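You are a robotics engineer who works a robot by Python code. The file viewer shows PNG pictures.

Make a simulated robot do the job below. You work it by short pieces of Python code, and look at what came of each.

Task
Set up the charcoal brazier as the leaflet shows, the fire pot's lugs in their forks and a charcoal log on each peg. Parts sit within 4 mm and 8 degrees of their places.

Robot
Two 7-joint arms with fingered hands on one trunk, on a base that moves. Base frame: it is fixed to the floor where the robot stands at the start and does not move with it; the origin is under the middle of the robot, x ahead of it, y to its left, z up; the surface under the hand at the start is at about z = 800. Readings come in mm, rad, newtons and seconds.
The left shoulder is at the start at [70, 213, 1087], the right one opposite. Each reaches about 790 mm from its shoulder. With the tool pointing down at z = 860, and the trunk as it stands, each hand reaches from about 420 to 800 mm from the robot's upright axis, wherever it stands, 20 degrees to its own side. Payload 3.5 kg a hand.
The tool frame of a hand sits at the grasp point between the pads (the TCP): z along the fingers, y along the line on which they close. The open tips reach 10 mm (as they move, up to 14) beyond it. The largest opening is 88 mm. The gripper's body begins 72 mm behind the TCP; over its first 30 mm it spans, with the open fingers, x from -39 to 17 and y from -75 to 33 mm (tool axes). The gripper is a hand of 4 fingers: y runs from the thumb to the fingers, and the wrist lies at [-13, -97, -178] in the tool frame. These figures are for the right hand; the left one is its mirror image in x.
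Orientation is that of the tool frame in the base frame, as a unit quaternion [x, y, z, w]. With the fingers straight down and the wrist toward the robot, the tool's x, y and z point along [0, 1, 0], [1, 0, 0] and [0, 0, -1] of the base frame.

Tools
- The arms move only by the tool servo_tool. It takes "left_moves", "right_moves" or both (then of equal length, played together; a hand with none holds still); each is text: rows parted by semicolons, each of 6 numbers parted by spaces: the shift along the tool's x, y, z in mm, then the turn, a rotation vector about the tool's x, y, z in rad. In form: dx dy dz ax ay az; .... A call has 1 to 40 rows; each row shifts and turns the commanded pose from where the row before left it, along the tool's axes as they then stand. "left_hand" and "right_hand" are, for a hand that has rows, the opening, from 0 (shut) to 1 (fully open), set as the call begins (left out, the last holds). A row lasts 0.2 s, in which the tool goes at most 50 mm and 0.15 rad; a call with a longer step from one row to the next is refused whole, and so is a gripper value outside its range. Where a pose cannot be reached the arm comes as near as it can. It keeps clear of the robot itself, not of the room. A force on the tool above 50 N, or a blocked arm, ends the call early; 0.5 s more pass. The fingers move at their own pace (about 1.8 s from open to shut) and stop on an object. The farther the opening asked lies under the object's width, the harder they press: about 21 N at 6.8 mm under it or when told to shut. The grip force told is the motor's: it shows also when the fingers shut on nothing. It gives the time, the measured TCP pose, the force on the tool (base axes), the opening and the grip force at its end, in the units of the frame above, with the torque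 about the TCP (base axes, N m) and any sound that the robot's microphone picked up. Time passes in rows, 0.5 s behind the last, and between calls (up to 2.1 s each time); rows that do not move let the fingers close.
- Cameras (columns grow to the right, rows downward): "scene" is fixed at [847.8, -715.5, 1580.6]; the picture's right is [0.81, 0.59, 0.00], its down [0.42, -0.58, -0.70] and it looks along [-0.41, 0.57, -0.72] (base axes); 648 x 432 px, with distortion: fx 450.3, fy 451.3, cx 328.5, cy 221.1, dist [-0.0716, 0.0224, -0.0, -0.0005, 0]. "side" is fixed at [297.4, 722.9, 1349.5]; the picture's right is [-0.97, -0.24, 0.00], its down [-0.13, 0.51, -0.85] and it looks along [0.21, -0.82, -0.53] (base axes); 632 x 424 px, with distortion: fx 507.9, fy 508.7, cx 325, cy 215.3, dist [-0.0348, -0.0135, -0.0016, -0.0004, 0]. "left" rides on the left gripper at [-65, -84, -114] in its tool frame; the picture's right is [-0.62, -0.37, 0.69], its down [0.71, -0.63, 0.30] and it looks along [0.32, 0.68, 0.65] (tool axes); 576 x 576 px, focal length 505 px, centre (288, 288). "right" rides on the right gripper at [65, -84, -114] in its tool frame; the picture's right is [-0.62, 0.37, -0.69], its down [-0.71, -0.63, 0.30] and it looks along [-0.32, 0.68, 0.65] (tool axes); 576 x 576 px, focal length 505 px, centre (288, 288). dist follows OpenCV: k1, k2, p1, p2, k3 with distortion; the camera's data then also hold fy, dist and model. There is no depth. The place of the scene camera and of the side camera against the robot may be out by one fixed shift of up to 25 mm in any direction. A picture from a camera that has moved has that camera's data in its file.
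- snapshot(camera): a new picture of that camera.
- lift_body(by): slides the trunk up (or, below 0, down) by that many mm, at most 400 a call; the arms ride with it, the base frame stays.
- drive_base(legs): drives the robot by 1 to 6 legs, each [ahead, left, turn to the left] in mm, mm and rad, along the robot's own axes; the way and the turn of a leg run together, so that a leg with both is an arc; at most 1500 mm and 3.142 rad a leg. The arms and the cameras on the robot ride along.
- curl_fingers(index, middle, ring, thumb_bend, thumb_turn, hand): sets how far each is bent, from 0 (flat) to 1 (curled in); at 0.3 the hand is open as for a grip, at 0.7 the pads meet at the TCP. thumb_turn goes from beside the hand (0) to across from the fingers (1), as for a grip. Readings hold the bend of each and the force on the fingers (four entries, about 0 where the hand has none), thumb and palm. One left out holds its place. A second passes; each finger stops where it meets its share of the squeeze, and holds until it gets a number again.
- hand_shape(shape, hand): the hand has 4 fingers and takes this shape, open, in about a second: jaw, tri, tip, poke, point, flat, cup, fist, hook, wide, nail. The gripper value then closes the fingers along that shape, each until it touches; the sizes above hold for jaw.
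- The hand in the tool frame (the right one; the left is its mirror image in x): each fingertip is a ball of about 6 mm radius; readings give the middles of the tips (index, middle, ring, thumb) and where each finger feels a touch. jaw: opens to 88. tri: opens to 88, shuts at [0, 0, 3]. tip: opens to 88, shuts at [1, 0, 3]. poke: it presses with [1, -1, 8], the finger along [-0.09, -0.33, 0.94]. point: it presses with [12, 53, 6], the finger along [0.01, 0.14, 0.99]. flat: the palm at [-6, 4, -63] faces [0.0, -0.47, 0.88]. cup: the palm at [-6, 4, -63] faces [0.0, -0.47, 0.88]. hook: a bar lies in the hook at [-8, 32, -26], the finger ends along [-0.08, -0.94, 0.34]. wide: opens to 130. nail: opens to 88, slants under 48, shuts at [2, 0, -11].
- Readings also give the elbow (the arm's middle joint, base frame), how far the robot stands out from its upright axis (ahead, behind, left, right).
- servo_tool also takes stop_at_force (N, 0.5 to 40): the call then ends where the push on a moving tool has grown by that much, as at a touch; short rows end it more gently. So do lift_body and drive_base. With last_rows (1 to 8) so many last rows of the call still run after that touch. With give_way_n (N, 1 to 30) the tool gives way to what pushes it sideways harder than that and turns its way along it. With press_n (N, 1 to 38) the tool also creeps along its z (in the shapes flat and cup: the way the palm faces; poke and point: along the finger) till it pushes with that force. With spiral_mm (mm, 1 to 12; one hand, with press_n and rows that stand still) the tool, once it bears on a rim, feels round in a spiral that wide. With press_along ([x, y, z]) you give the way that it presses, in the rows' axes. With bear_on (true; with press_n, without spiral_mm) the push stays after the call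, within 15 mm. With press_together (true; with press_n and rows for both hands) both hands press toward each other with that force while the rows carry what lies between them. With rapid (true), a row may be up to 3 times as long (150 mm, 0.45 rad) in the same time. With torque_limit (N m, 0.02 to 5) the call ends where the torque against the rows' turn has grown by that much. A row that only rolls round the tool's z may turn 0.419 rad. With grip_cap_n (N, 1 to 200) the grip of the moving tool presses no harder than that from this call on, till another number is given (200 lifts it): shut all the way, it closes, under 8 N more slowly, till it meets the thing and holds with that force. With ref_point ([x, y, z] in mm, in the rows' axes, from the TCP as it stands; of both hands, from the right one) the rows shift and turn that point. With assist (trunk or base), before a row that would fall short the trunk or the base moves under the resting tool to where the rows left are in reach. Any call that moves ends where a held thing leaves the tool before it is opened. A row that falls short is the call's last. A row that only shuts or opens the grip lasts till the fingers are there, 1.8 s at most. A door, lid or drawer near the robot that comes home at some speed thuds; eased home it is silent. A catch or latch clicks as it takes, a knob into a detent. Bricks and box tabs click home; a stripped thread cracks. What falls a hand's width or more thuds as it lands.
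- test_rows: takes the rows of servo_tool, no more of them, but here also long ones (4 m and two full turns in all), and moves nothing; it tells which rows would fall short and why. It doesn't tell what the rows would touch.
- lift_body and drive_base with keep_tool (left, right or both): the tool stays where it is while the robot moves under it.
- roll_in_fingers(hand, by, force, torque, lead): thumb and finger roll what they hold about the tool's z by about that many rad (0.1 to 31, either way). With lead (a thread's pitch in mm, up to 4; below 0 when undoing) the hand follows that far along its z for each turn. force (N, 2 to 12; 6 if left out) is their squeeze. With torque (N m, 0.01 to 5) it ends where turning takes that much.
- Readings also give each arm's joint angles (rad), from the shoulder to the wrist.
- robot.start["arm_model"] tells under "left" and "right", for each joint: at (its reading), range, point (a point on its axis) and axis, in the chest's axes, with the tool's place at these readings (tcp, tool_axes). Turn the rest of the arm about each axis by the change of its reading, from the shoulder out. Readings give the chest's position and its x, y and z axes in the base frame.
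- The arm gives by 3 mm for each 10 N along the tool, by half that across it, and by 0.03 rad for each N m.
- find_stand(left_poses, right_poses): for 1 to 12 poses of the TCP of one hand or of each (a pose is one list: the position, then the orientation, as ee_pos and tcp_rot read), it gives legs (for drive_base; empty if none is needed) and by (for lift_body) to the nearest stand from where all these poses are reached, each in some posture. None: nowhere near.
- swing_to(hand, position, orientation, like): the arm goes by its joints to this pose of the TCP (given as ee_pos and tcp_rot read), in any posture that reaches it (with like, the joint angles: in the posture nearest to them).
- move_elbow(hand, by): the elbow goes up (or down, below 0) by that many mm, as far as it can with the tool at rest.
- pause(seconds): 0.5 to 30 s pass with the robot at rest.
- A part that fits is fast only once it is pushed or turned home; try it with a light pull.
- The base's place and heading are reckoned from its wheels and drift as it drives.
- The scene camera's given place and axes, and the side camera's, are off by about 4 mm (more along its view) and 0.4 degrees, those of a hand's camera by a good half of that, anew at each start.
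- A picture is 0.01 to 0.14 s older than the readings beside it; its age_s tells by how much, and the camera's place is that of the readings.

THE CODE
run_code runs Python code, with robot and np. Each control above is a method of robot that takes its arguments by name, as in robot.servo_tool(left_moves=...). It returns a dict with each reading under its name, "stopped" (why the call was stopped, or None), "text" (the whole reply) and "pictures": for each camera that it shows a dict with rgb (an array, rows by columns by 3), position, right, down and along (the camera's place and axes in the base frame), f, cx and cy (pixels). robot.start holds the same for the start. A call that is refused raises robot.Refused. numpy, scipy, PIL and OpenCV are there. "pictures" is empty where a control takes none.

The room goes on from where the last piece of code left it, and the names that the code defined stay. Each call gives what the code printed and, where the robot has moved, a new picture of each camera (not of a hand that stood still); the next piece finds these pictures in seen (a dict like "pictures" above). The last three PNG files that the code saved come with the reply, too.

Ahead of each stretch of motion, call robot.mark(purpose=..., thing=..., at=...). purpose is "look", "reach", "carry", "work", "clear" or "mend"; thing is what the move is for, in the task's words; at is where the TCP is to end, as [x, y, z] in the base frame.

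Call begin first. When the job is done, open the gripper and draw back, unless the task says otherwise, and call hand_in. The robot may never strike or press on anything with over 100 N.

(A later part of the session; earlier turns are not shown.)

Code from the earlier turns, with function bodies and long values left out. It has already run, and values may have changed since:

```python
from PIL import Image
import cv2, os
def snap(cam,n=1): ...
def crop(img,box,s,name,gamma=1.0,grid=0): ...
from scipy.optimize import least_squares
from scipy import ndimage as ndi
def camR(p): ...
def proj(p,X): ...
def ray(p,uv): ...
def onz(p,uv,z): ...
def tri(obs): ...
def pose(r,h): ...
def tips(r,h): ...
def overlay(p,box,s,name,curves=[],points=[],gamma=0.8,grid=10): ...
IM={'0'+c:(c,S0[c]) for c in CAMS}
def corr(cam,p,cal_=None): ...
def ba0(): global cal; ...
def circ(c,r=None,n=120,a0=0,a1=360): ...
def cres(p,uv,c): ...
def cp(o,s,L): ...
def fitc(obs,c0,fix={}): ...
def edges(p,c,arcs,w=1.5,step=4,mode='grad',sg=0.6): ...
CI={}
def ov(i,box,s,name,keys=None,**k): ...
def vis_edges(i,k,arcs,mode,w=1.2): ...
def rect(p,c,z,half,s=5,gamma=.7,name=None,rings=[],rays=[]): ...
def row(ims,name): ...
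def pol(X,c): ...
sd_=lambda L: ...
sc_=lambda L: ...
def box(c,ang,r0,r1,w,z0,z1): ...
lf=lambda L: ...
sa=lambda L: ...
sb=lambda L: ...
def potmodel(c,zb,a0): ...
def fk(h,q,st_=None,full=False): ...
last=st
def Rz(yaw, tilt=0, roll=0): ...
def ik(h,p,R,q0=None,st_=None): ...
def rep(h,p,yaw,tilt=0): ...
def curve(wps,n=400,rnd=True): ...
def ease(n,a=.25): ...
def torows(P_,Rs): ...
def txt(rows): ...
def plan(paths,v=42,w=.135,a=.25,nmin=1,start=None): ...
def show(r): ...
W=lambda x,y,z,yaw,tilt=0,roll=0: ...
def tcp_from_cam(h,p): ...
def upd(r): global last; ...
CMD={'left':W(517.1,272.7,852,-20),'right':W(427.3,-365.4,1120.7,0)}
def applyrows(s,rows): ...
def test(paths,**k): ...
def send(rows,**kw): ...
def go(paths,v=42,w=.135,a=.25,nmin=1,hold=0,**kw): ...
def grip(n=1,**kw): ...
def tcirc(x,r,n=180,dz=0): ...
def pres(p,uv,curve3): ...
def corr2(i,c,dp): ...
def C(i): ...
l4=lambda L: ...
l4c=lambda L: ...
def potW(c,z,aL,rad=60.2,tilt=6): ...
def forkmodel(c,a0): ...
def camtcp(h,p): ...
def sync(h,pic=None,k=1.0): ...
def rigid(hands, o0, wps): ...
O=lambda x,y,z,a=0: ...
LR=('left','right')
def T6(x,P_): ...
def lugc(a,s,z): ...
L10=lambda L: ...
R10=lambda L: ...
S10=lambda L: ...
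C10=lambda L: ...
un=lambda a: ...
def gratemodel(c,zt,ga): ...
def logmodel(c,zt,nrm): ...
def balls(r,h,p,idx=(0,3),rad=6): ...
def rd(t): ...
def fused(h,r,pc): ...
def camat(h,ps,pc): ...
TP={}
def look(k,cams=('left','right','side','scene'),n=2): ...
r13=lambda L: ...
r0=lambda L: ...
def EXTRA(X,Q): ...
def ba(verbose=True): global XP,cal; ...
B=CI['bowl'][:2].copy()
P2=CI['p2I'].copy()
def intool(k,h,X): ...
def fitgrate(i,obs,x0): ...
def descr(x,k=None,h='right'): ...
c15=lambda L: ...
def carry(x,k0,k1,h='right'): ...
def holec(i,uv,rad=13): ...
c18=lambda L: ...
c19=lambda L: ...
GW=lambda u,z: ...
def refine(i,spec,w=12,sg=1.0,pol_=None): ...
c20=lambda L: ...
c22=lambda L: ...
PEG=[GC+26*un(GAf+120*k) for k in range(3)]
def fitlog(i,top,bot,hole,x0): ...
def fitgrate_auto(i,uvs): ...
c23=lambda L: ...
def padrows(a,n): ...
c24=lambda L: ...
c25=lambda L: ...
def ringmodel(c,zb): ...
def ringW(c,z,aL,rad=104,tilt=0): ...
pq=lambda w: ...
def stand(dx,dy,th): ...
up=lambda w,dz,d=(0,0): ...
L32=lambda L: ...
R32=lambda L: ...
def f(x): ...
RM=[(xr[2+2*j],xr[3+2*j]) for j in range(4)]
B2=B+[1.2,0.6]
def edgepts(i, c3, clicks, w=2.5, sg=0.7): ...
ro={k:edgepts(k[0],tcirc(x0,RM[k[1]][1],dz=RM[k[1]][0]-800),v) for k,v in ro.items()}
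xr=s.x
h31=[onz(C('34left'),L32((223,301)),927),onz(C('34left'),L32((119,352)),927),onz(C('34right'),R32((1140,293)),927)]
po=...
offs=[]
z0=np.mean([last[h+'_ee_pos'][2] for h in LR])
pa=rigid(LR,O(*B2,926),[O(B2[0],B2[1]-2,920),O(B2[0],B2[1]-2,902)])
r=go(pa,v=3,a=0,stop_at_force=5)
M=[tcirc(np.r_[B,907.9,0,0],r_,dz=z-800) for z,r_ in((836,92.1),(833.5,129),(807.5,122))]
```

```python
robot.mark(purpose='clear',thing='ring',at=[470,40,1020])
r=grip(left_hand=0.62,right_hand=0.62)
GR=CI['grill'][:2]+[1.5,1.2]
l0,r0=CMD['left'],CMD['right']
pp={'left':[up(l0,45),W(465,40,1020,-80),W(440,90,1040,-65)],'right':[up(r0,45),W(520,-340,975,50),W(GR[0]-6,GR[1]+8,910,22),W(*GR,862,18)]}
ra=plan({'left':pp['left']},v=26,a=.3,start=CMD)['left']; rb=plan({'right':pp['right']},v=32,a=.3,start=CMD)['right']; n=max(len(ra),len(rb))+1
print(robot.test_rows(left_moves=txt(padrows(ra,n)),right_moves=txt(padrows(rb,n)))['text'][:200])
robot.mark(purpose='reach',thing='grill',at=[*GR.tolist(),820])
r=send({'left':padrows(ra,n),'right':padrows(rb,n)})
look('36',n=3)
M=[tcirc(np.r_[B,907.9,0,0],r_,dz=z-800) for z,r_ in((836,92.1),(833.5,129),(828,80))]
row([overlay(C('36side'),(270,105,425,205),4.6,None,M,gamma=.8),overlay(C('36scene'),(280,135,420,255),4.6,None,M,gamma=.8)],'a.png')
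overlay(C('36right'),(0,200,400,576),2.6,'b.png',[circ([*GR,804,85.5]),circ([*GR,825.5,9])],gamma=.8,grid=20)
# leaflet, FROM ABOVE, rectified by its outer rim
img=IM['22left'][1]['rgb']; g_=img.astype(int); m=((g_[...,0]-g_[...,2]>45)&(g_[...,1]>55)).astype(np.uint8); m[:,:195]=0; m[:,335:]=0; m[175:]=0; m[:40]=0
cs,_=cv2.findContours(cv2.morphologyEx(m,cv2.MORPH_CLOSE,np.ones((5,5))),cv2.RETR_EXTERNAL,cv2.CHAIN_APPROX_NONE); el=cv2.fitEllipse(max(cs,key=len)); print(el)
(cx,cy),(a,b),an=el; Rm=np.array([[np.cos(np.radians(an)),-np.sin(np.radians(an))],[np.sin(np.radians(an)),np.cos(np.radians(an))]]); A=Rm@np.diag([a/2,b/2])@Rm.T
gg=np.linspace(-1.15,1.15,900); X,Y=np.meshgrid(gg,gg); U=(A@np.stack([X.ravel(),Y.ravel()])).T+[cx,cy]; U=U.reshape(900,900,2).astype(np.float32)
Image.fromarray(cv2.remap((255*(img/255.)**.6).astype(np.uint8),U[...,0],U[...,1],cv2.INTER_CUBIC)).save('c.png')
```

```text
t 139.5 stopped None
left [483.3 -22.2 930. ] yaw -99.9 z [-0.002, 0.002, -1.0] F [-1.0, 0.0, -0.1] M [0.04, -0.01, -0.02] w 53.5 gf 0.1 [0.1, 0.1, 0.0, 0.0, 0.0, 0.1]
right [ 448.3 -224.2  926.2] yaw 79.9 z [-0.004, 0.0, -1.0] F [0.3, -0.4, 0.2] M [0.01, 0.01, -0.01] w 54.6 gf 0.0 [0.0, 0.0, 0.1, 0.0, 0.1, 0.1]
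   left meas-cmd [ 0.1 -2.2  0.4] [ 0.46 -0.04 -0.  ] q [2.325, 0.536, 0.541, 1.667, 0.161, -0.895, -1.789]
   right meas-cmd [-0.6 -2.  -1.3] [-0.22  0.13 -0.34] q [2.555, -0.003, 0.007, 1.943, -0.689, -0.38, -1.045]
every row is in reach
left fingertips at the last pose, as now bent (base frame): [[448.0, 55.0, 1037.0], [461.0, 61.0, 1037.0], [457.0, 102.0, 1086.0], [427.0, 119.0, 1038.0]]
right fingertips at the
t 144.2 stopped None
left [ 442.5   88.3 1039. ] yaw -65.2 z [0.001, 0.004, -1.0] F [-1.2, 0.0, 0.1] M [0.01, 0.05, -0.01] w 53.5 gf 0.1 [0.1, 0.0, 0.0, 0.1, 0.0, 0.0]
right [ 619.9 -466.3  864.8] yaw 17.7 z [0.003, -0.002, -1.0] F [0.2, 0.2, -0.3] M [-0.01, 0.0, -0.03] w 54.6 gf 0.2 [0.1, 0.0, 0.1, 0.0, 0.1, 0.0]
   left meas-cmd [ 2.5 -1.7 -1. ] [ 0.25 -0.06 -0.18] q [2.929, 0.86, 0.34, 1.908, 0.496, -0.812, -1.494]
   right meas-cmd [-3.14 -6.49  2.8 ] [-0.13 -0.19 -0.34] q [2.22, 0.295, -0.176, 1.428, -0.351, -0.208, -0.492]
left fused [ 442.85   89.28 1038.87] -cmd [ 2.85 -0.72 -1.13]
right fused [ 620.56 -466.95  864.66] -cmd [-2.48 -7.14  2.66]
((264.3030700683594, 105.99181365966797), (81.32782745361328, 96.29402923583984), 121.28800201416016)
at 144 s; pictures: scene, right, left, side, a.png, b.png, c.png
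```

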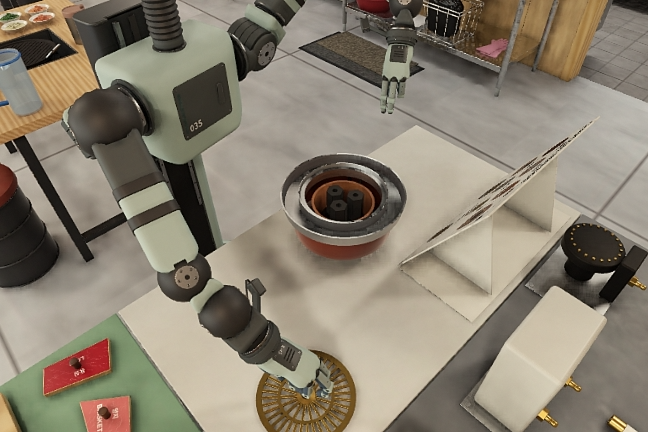

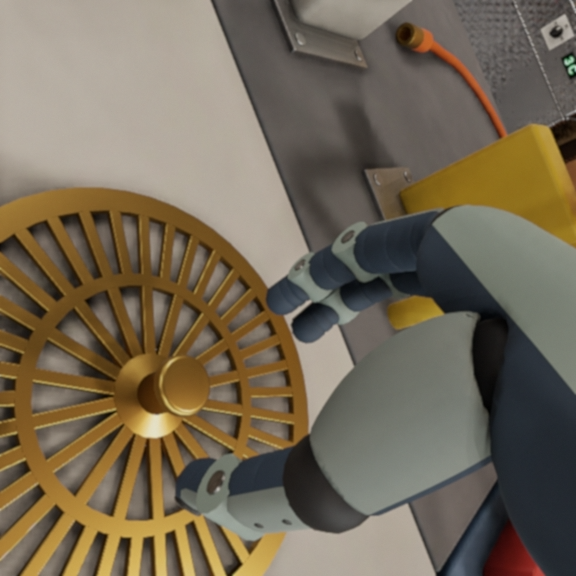

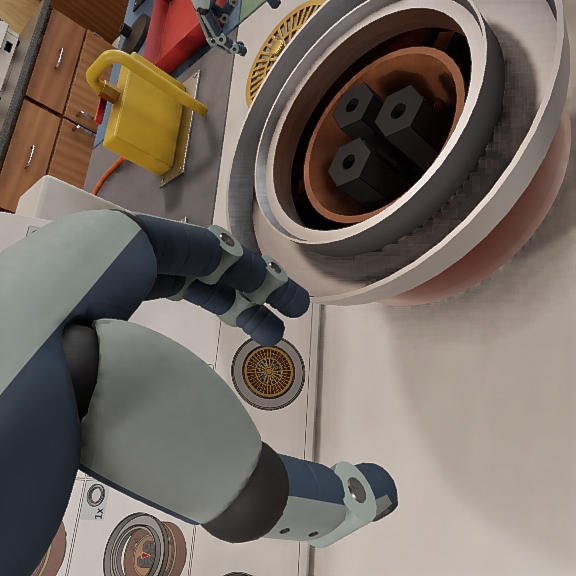

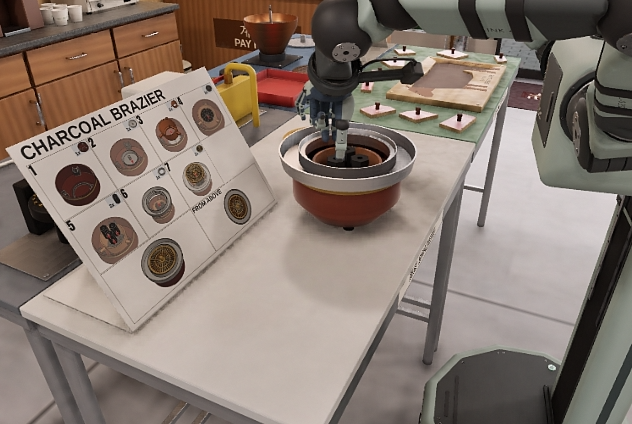

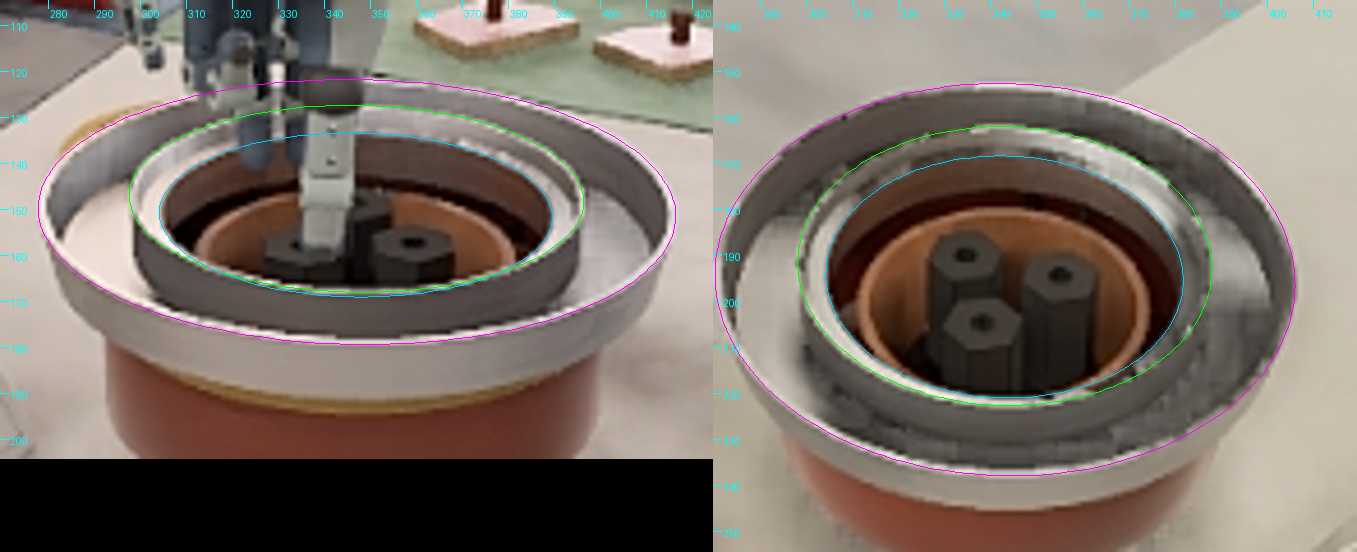

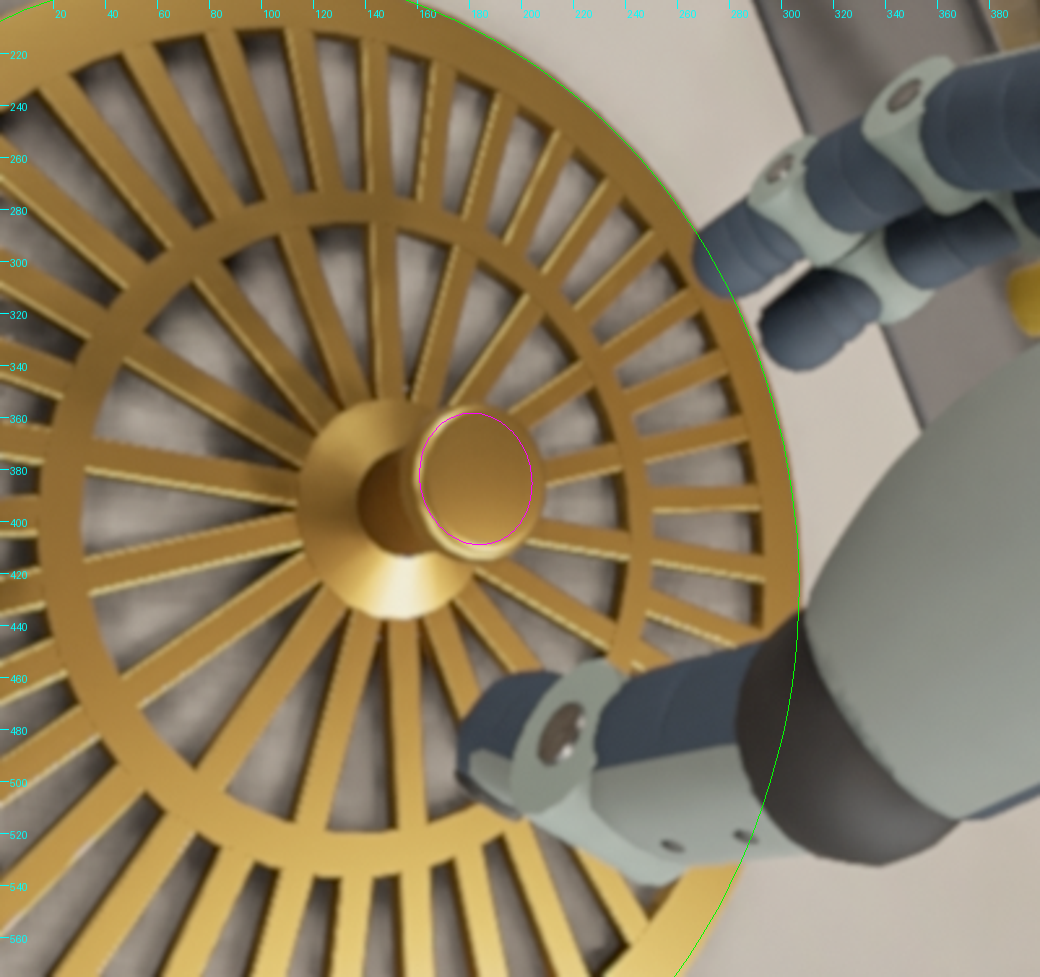

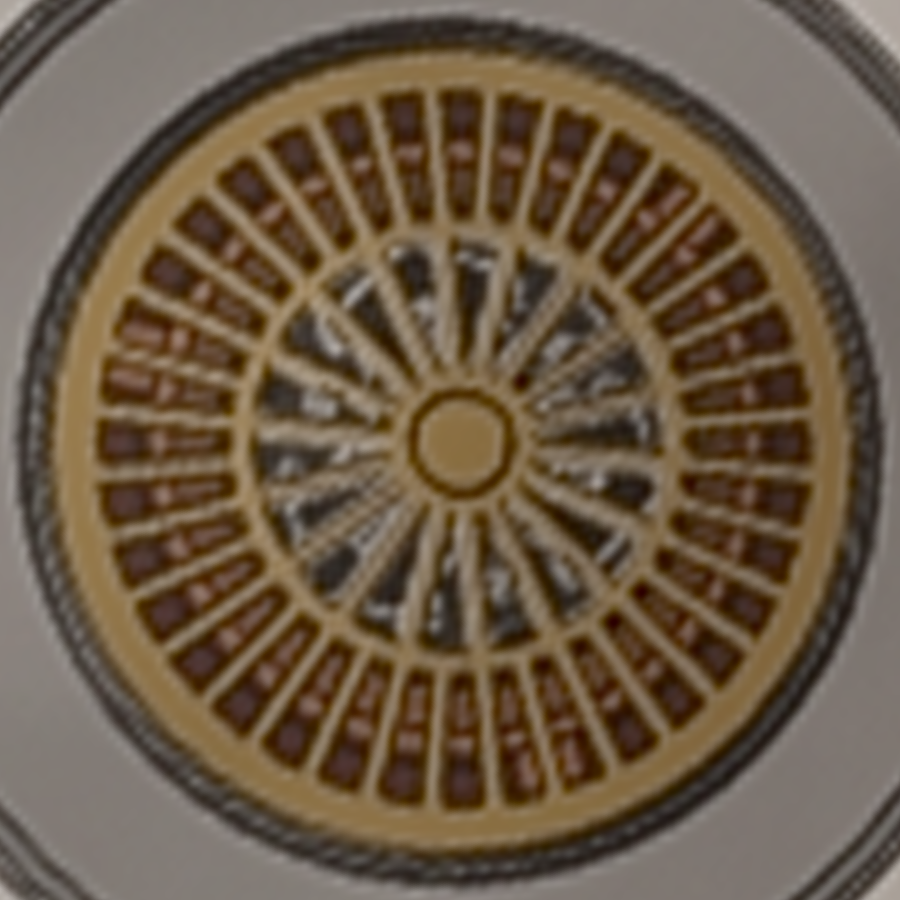

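```python
c36=lambda L:cp((0,200),2.6,L)
c0=np.array([*GR,804,85.5]); e1=edges(C('36right'),c0,[(-45,85)],w=4,sg=1); c,e=fitc({'36right':e1},c0,{3:85.6}); print(c,e)
hub=edgepts('36right',circ([*GR,805,17]),c36([(297,510),(315,440),(385,398),(320,580),(395,619),(455,595)])); ch,e=fitc({'36right':hub},[*GR,805,17],{2:804.5}); print('hub',ch,e)
mid=edgepts('36right',circ([*GR,805,44]),c36([(80,500),(130,350),(250,240),(380,222),(520,285),(615,410),(630,540),(160,735),(330,832),(460,825)])); cm,e=fitc({'36right':mid},[*GR,805,44],{2:804.5}); print('mid',cm,e)
print('knob',onz(C('36right'),c36((478,482)),825.5))
def spokes(i,c,z,r_=31,arc=(60,260)):
    a=np.arange(*arc,.5); v=0
    for rr in(r_-4,r_,r_+4):
        q=proj(C(i),np.c_[c[0]+rr*np.cos(np.radians(a)),c[1]+rr*np.sin(np.radians(a)),np.full(len(a),z)]); im=IM[i][1]['rgb'].astype(float); v=v+ndi.map_coordinates(im[...,0]-im[...,2],[q[:,1],q[:,0]],order=1)
    F=((v-v.mean())*np.exp(1j*np.radians(18*a))).sum(); return np.degrees(np.angle(F))/18%20,abs(F)/np.abs(v-v.mean()).sum()
GR2=(cm[:2]+ch[:2])/2
print(spokes('36right',GR2,804,arc=(20,200)),spokes('0scene',CI['grill'],803.5,arc=(0,360)),spokes('0right',CI['grill'],803.5,arc=(100,300)))
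# ring seat as the left camera sees it
c0=np.array([*B2,935.9,79.9]); e1=edges(C('36left'),c0,[(-60,40),(200,300)],w=5); print(fitc({'36left':e1},c0,{2:935.9}))
c0=np.array([*B2,943.9,92.1]); e1=edges(C('36left'),c0,[(40,170)],w=4); print(fitc({'36left':e1},c0,{2:943.9,3:92.1}))
o={i:edges(C(i),np.array([*B,943.9,91.2]),a,w=1.3,mode='bright') for i,a in {'36side':[(20,230)],'36scene':[(-150,60)]}.items()}; print('fixed',fitc(o,[*B,943.9,91.2]),B)
crop(IM['7left'][1]['rgb'],(295,5,365,80),10,'a.png',.8,10)
```

```text
[ 622.19 -459.86  805.33   85.6 ] 0.7836366701588195
hub [ 622.73 -460.13  804.5    15.98] 0.6675214057550111
mid [ 622.92 -460.43  804.5    44.11] 0.5233517139470097
knob [ 622.75 -460.29  825.5 ]
(np.float64(19.26463887352347), np.float64(0.726937860437644)) (np.float64(19.057604601617292), np.float64(0.5669446559536772)) (np.float64(18.897747813747955), np.float64(0.7734531886860326))
(array([ 466.18, -119.19,  935.9 ,   79.32]), np.float64(0.10369977369275313))
(array([ 466.59, -120.33,  943.9 ,   92.1 ]), np.float64(0.9013607443334442))
fixed (array([ 465.75, -122.18,  943.94,   91.18]), np.float64(0.40684060550874707)) [ 466.   -122.54]
at 144 s; pictures: a.png
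```

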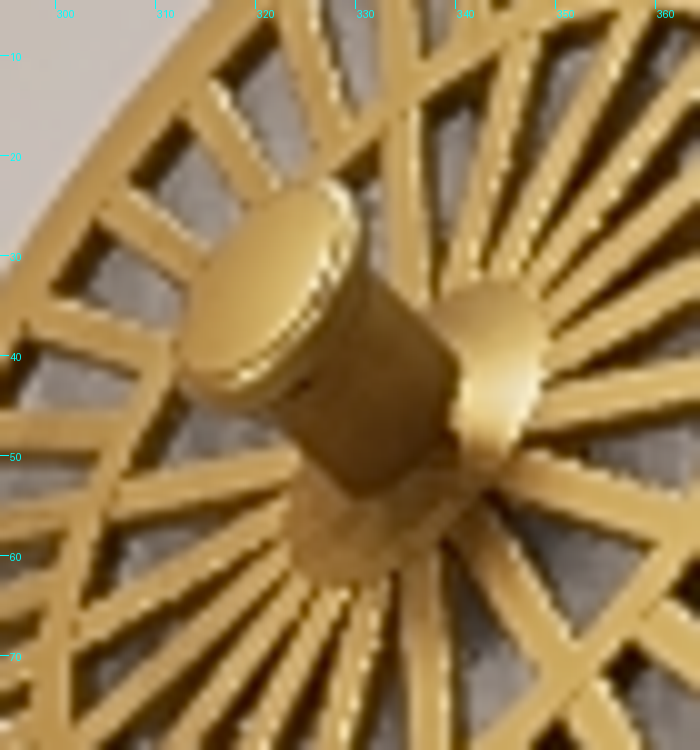

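```python
CMD['right']=(CMD['right'][0]+.85*(TP['36right'][0]-CMD['right'][0]),CMD['right'][1])
r=go({'right':[W(*GR2,845,18),W(*GR2,830,18),W(*GR2,818.5,18)]},v=8,stop_at_force=4,right_hand=0.42)
look('37',('right','scene')); print(r['right_fingertips'],intool('37','right',[*GR2,815]))
overlay(C('37right'),(0,200,400,576),2.6,'a.png',[circ([*GR2,804.5,85.5]),circ([*GR2,825.5,9]),circ([*GR2,804.5,44.1]),circ([*GR2,804.5,16])],gamma=.8,grid=20)
```

```text
t 146.8 stopped None
left [ 442.3   88.2 1039. ] yaw -65.2 z [0.001, 0.004, -1.0] F [-0.2, -1.1, 0.8] M [0.0, -0.01, 0.02] w 53.5 gf 0.0 [0.1, 0.0, 0.0, 0.0, 0.1, 0.0]
right [ 624.4 -459.3  817.8] yaw 17.7 z [0.003, -0.002, -1.0] F [0.9, -0.3, -0.2] M [0.01, 0.02, 0.02] w 37.2 gf 0.1 [0.0, 0.0, 0.0, 0.0, 0.1, 0.0]
   right meas-cmd [ 1.58  0.98 -0.7 ] [-0.13 -0.19 -0.34] q [2.096, 0.293, -0.145, 1.384, -0.351, -0.133, -0.496]
right fused [ 624.36 -459.58  817.62] -cmd [ 1.54  0.7  -0.88]
[[7.3, 24.6, 2.6], [-7.5, 24.4, 2.9], [-20.8, -6.6, -46.3], [0.3, -24.9, 3.5]] [-0.19 -1.68  2.61]
at 147 s; pictures: scene, right, side, a.png
```

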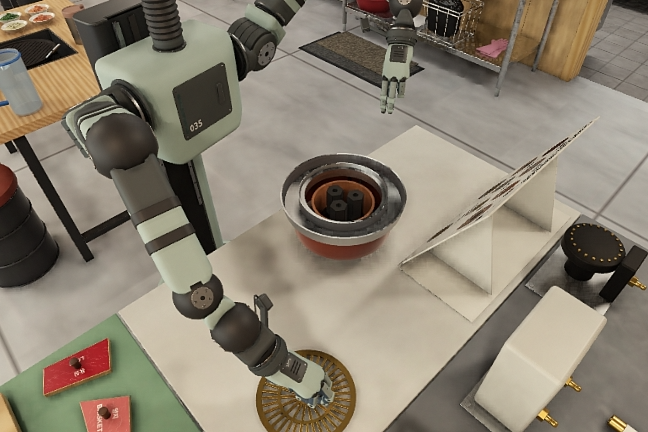

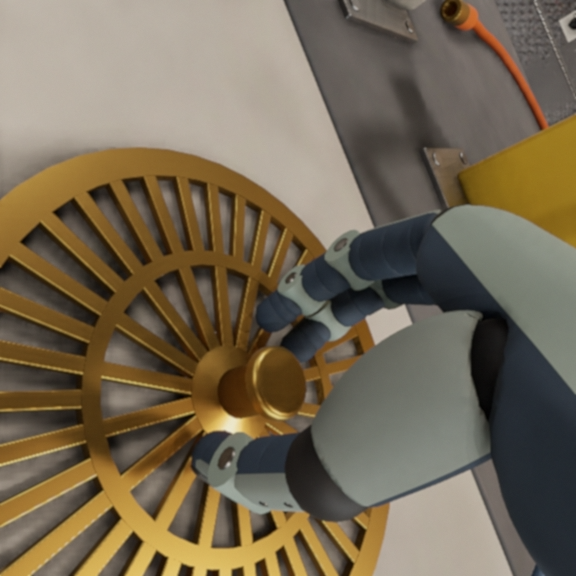

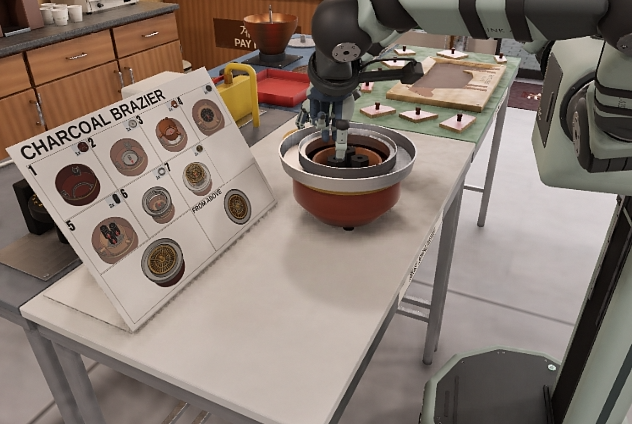

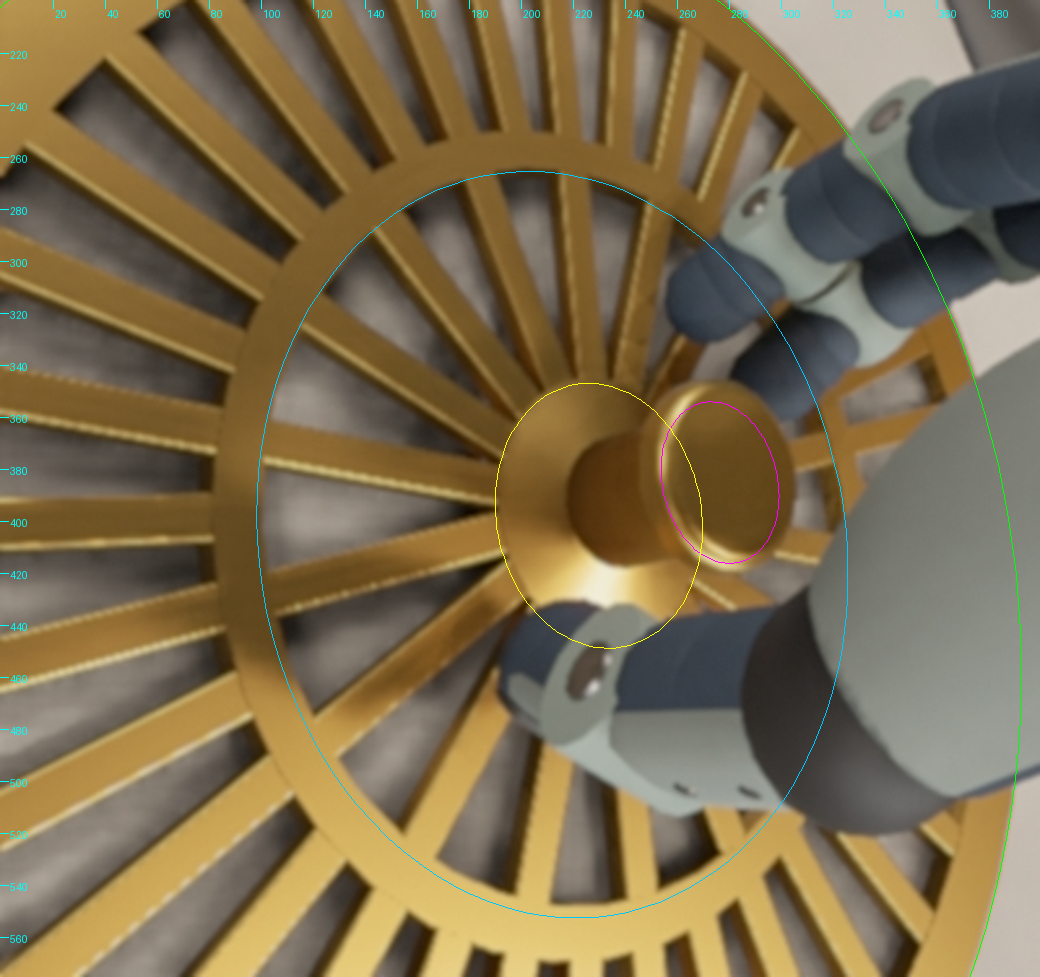

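```python
rr=np.zeros((5,6)); rr[0,1]=-2.2
r=send({'right':rr},right_hand=0.0,grip_cap_n=11); print(r['right_fingertips'])
if 4<r['right_grip_width']<20 and r['right_finger_force']>6:
    robot.mark(purpose='carry',thing='grill',at=(CMD['right'][0]+[0,0,35]).tolist())
    r=go({'right':[up(CMD['right'],35)]},v=9,hold=2); print(r['right_fingertips'])
look('38',('right','scene','side'))
d=TP['38right'][0]-TP['37right'][0]; c=GR2+d[:2]
M=[circ([*c,804.5+d[2],85.5]),circ([*c,825.5+d[2],9]),circ([*c,804.5+d[2],44.1]),circ([*c,804.5+d[2],16])]
row([overlay(C('38right'),(0,130,400,576),2,None,M,gamma=.8,grid=20),overlay(C('38scene'),(245,320,365,432),4.6,None,[m-[1.3,0.7,0] for m in M[:1]],gamma=.8)],'a.png')
```

```text
t 148.3 stopped None
left [ 442.5   88.4 1038.9] yaw -65.2 z [0.001, 0.004, -1.0] F [0.2, 1.2, 0.1] M [0.02, -0.01, -0.01] w 53.5 gf 0.0 [0.0, 0.0, 0.0, 0.0, 0.1, 0.0]
right [ 622.8 -459.7  817.6] yaw 17.7 z [0.003, -0.002, -1.0] F [0.0, 0.4, 0.2] M [-0.01, 0.02, -0.01] w 8.2 gf 9.4 [0.8, 1.0, 0.0, 0.1, 1.5, 0.0]
   right meas-cmd [ 2.07  1.26 -0.9 ] [-0.13 -0.19 -0.34] q [2.098, 0.295, -0.147, 1.388, -0.353, -0.129, -0.501]
[[8.3, 10.9, 2.7], [-7.1, 10.2, 3.7], [-20.8, -6.6, -46.3], [-0.4, -12.8, 4.2]]
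t 149.8 stopped None
left [ 442.2   89.6 1039.8] yaw -65.2 z [0.001, 0.004, -1.0] F [-0.6, -0.1, -0.4] M [-0.01, -0.02, -0.03] w 53.5 gf 0.2 [0.0, 0.1, 0.0, 0.0, 0.1, 0.0]
right [ 622.4 -459.2  851.1] yaw 17.7 z [0.003, -0.002, -1.0] F [-0.3, 0.2, -4.3] M [-0.02, -0.01, 0.01] w 8.0 gf 10.8 [5.1, 4.8, 0.1, 0.0, 9.6, 0.0]
   right meas-cmd [ 1.67  1.76 -2.4 ] [-0.13 -0.19 -0.34] q [2.189, 0.284, -0.164, 1.428, -0.346, -0.178, -0.487]
[[7.4, 9.9, 3.5], [-8.3, 9.1, 2.8], [-21.7, -5.4, -55.0], [0.5, -11.7, 2.3]]
right fused [ 622.5  -459.77  850.26] -cmd [ 1.77  1.2  -3.24]
at 150 s; pictures: scene, right, side, a.png
```

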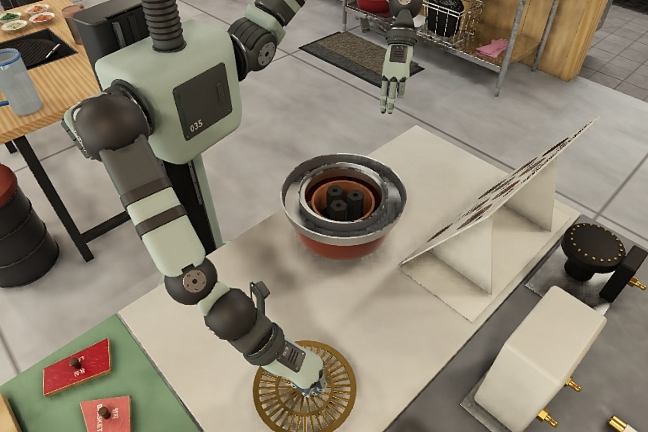

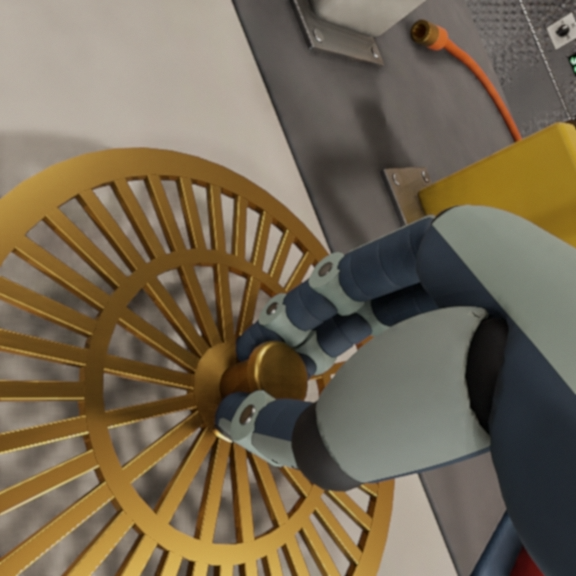

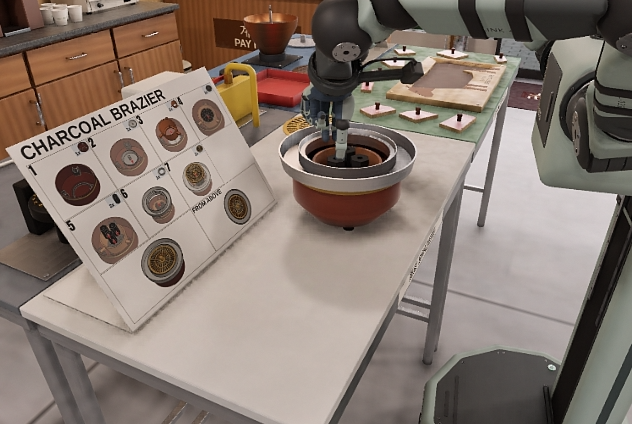

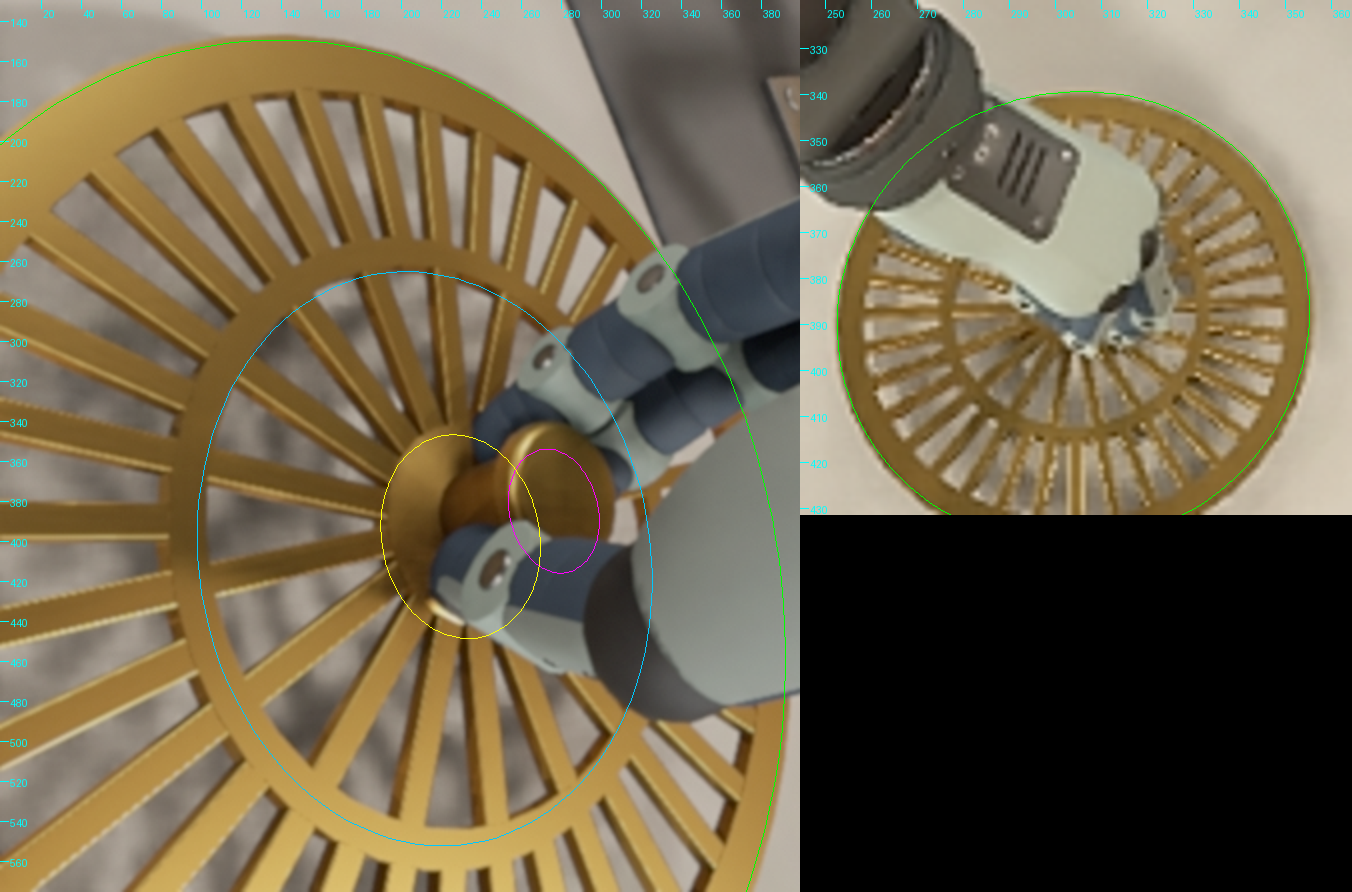

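```python
CMD['right']=(TP['38right'][0].copy(),CMD['right'][1])
look('39',('side','scene','right'))
row([Image.fromarray(IM['39scene'][1]['rgb'].astype(np.uint8)),Image.fromarray(IM['39side'][1]['rgb'].astype(np.uint8))],'a.png')
Image.fromarray(IM['39right'][1]['rgb'].astype(np.uint8)).save('b.png')
path=[W(621,-457,900,17.6),W(600,-410,965,17.2),W(540,-280,992,16.3),W(485,-160,985,15.5),W(466.6,-121,970,15.3)]
r=test({'right':path},v=24)
```

```text
right fused [ 622.5  -459.77  850.26] -cmd [0. 0. 0.]
27 rows: every row is in reach
right fingertips at the last pose, as now bent (base frame): [[476.0, -109.0, 966.0], [479.0, -124.0, 967.0], [468.0, -139.0, 1025.0], [456.0, -121.0, 968.0]]
at 150 s; pictures: scene, side, a.png, b.png
```

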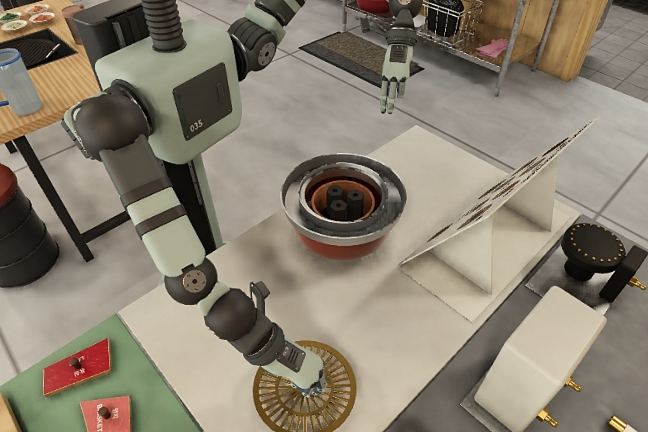

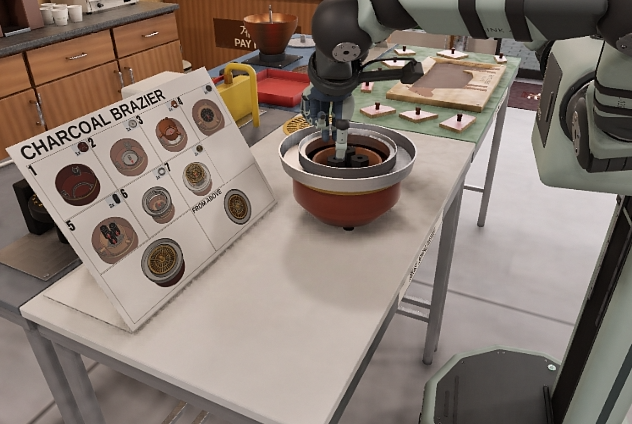

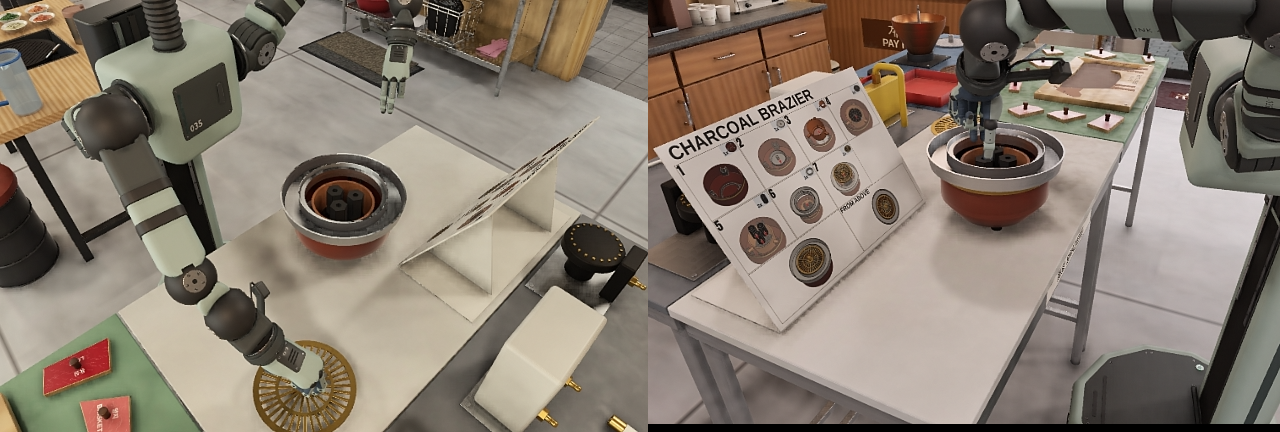

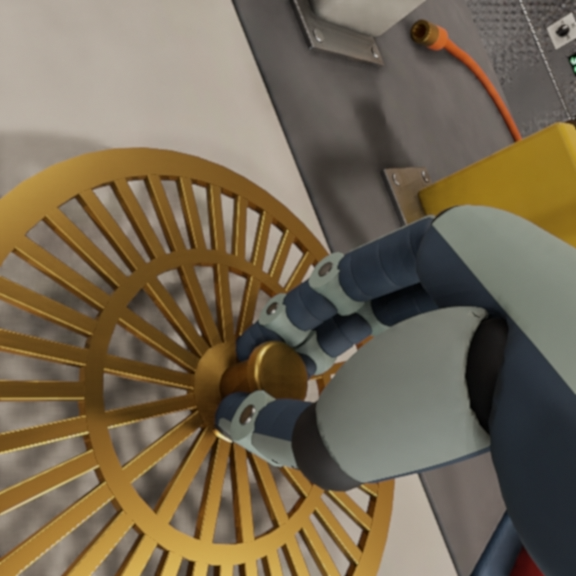

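```python
robot.mark(purpose='carry',thing='grill',at=[466.6,-121,953])
r=go({'right':path},v=24,hold=2)
print(r['stopped'],r['right_grip_width'],r['right_finger_force'],r['right_ft_force'],r.get('right_mean force'))
look('40',('side','scene','right'))
Image.fromarray(IM['40right'][1]['rgb'].astype(np.uint8)).save('b.png')
```

```text
t 155.7 stopped None
left [ 442.4   89.4 1038.9] yaw -65.2 z [0.001, 0.004, -1.0] F [0.8, -0.4, 0.5] M [0.02, 0.0, 0.01] w 53.5 gf 0.0 [0.0, 0.0, 0.0, 0.0, 0.0, 0.1]
right [ 466.7 -118.3  969.6] yaw 15.1 z [-0.004, -0.012, -1.0] F [0.3, -0.4, -3.9] M [0.0, 0.02, 0.02] w 7.3 gf 10.9 [6.3, 4.9, 0.1, 0.0, 9.4, 0.0]
   right meas-cmd [ 0.1  2.7 -0.4] [-0.69  0.23 -0.19] q [2.672, -0.133, 0.773, 1.934, 0.487, -0.122, 0.187]
None 7.3 10.9 [0.3, -0.4, -3.9] [-0.33, 0.24, -3.82]
right fused [ 467.98 -118.07  969.36] -cmd [ 1.38  2.93 -0.64]
at 156 s; pictures: scene, right, side, b.png
```

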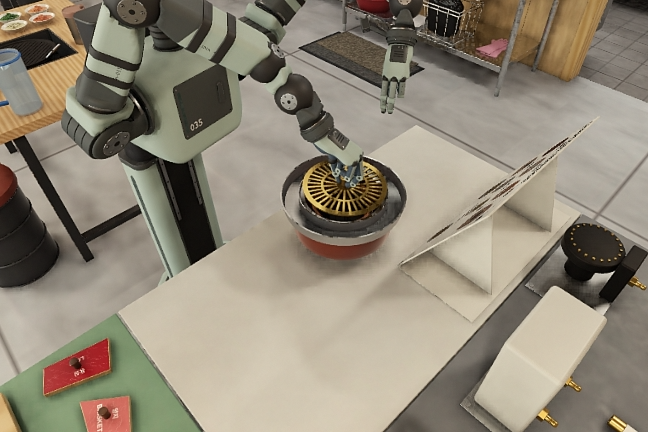

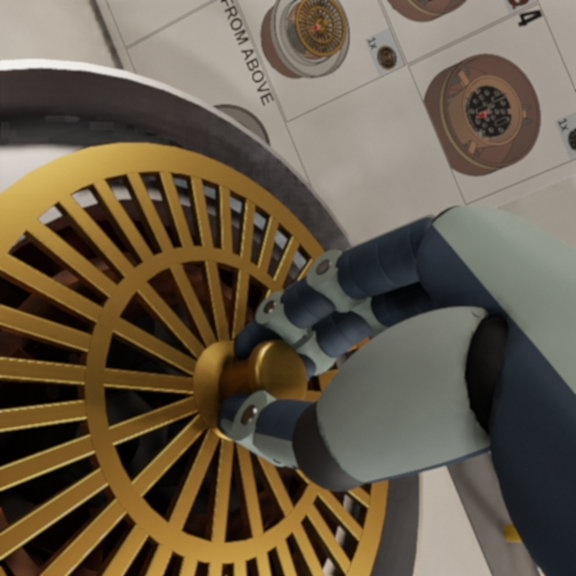

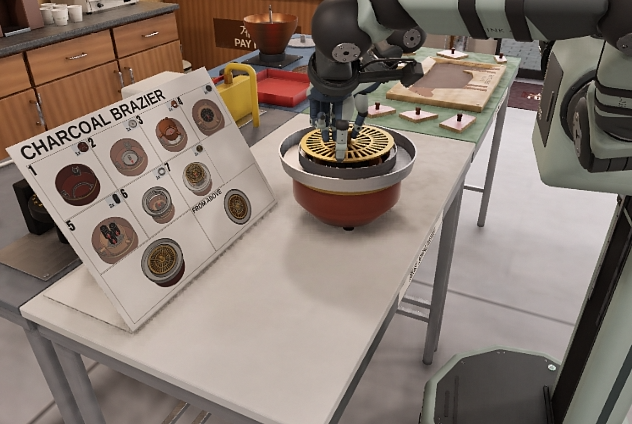

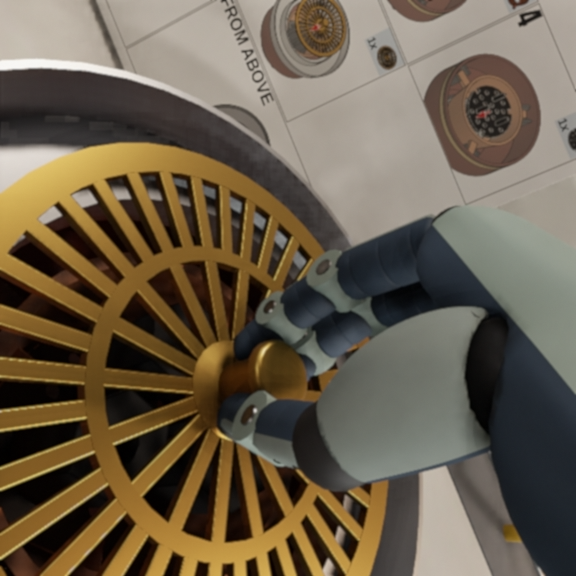

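```python
p=TP['40right'][0]
gx=np.array([p[0]-1.0,p[1]-1.2,p[2]-17.5+3,0,0])
ims=[]
for c,box,s in (('scene',(275,140,415,260),6),('side',(270,105,425,215),6)):
    ims.append(overlay(C('40'+c),box,s,None,[tcirc(gx,85.6),circ([465.75,-122.2,943.9,92.1]),circ([465.75,-122.2,943.9,129])],gamma=.8,grid=0))
row(ims,'a.png')
gh=gx+[1,1.2,0,0,0]
overlay(C('40right'),(0,0,576,576),2,'b.png',[tcirc(gh,85.6),circ([466.6,-121,943.9,90]),circ([466.6,-121,943.9,129])],gamma=.8,grid=0)
```

```text
at 156 s; pictures: a.png, b.png
```

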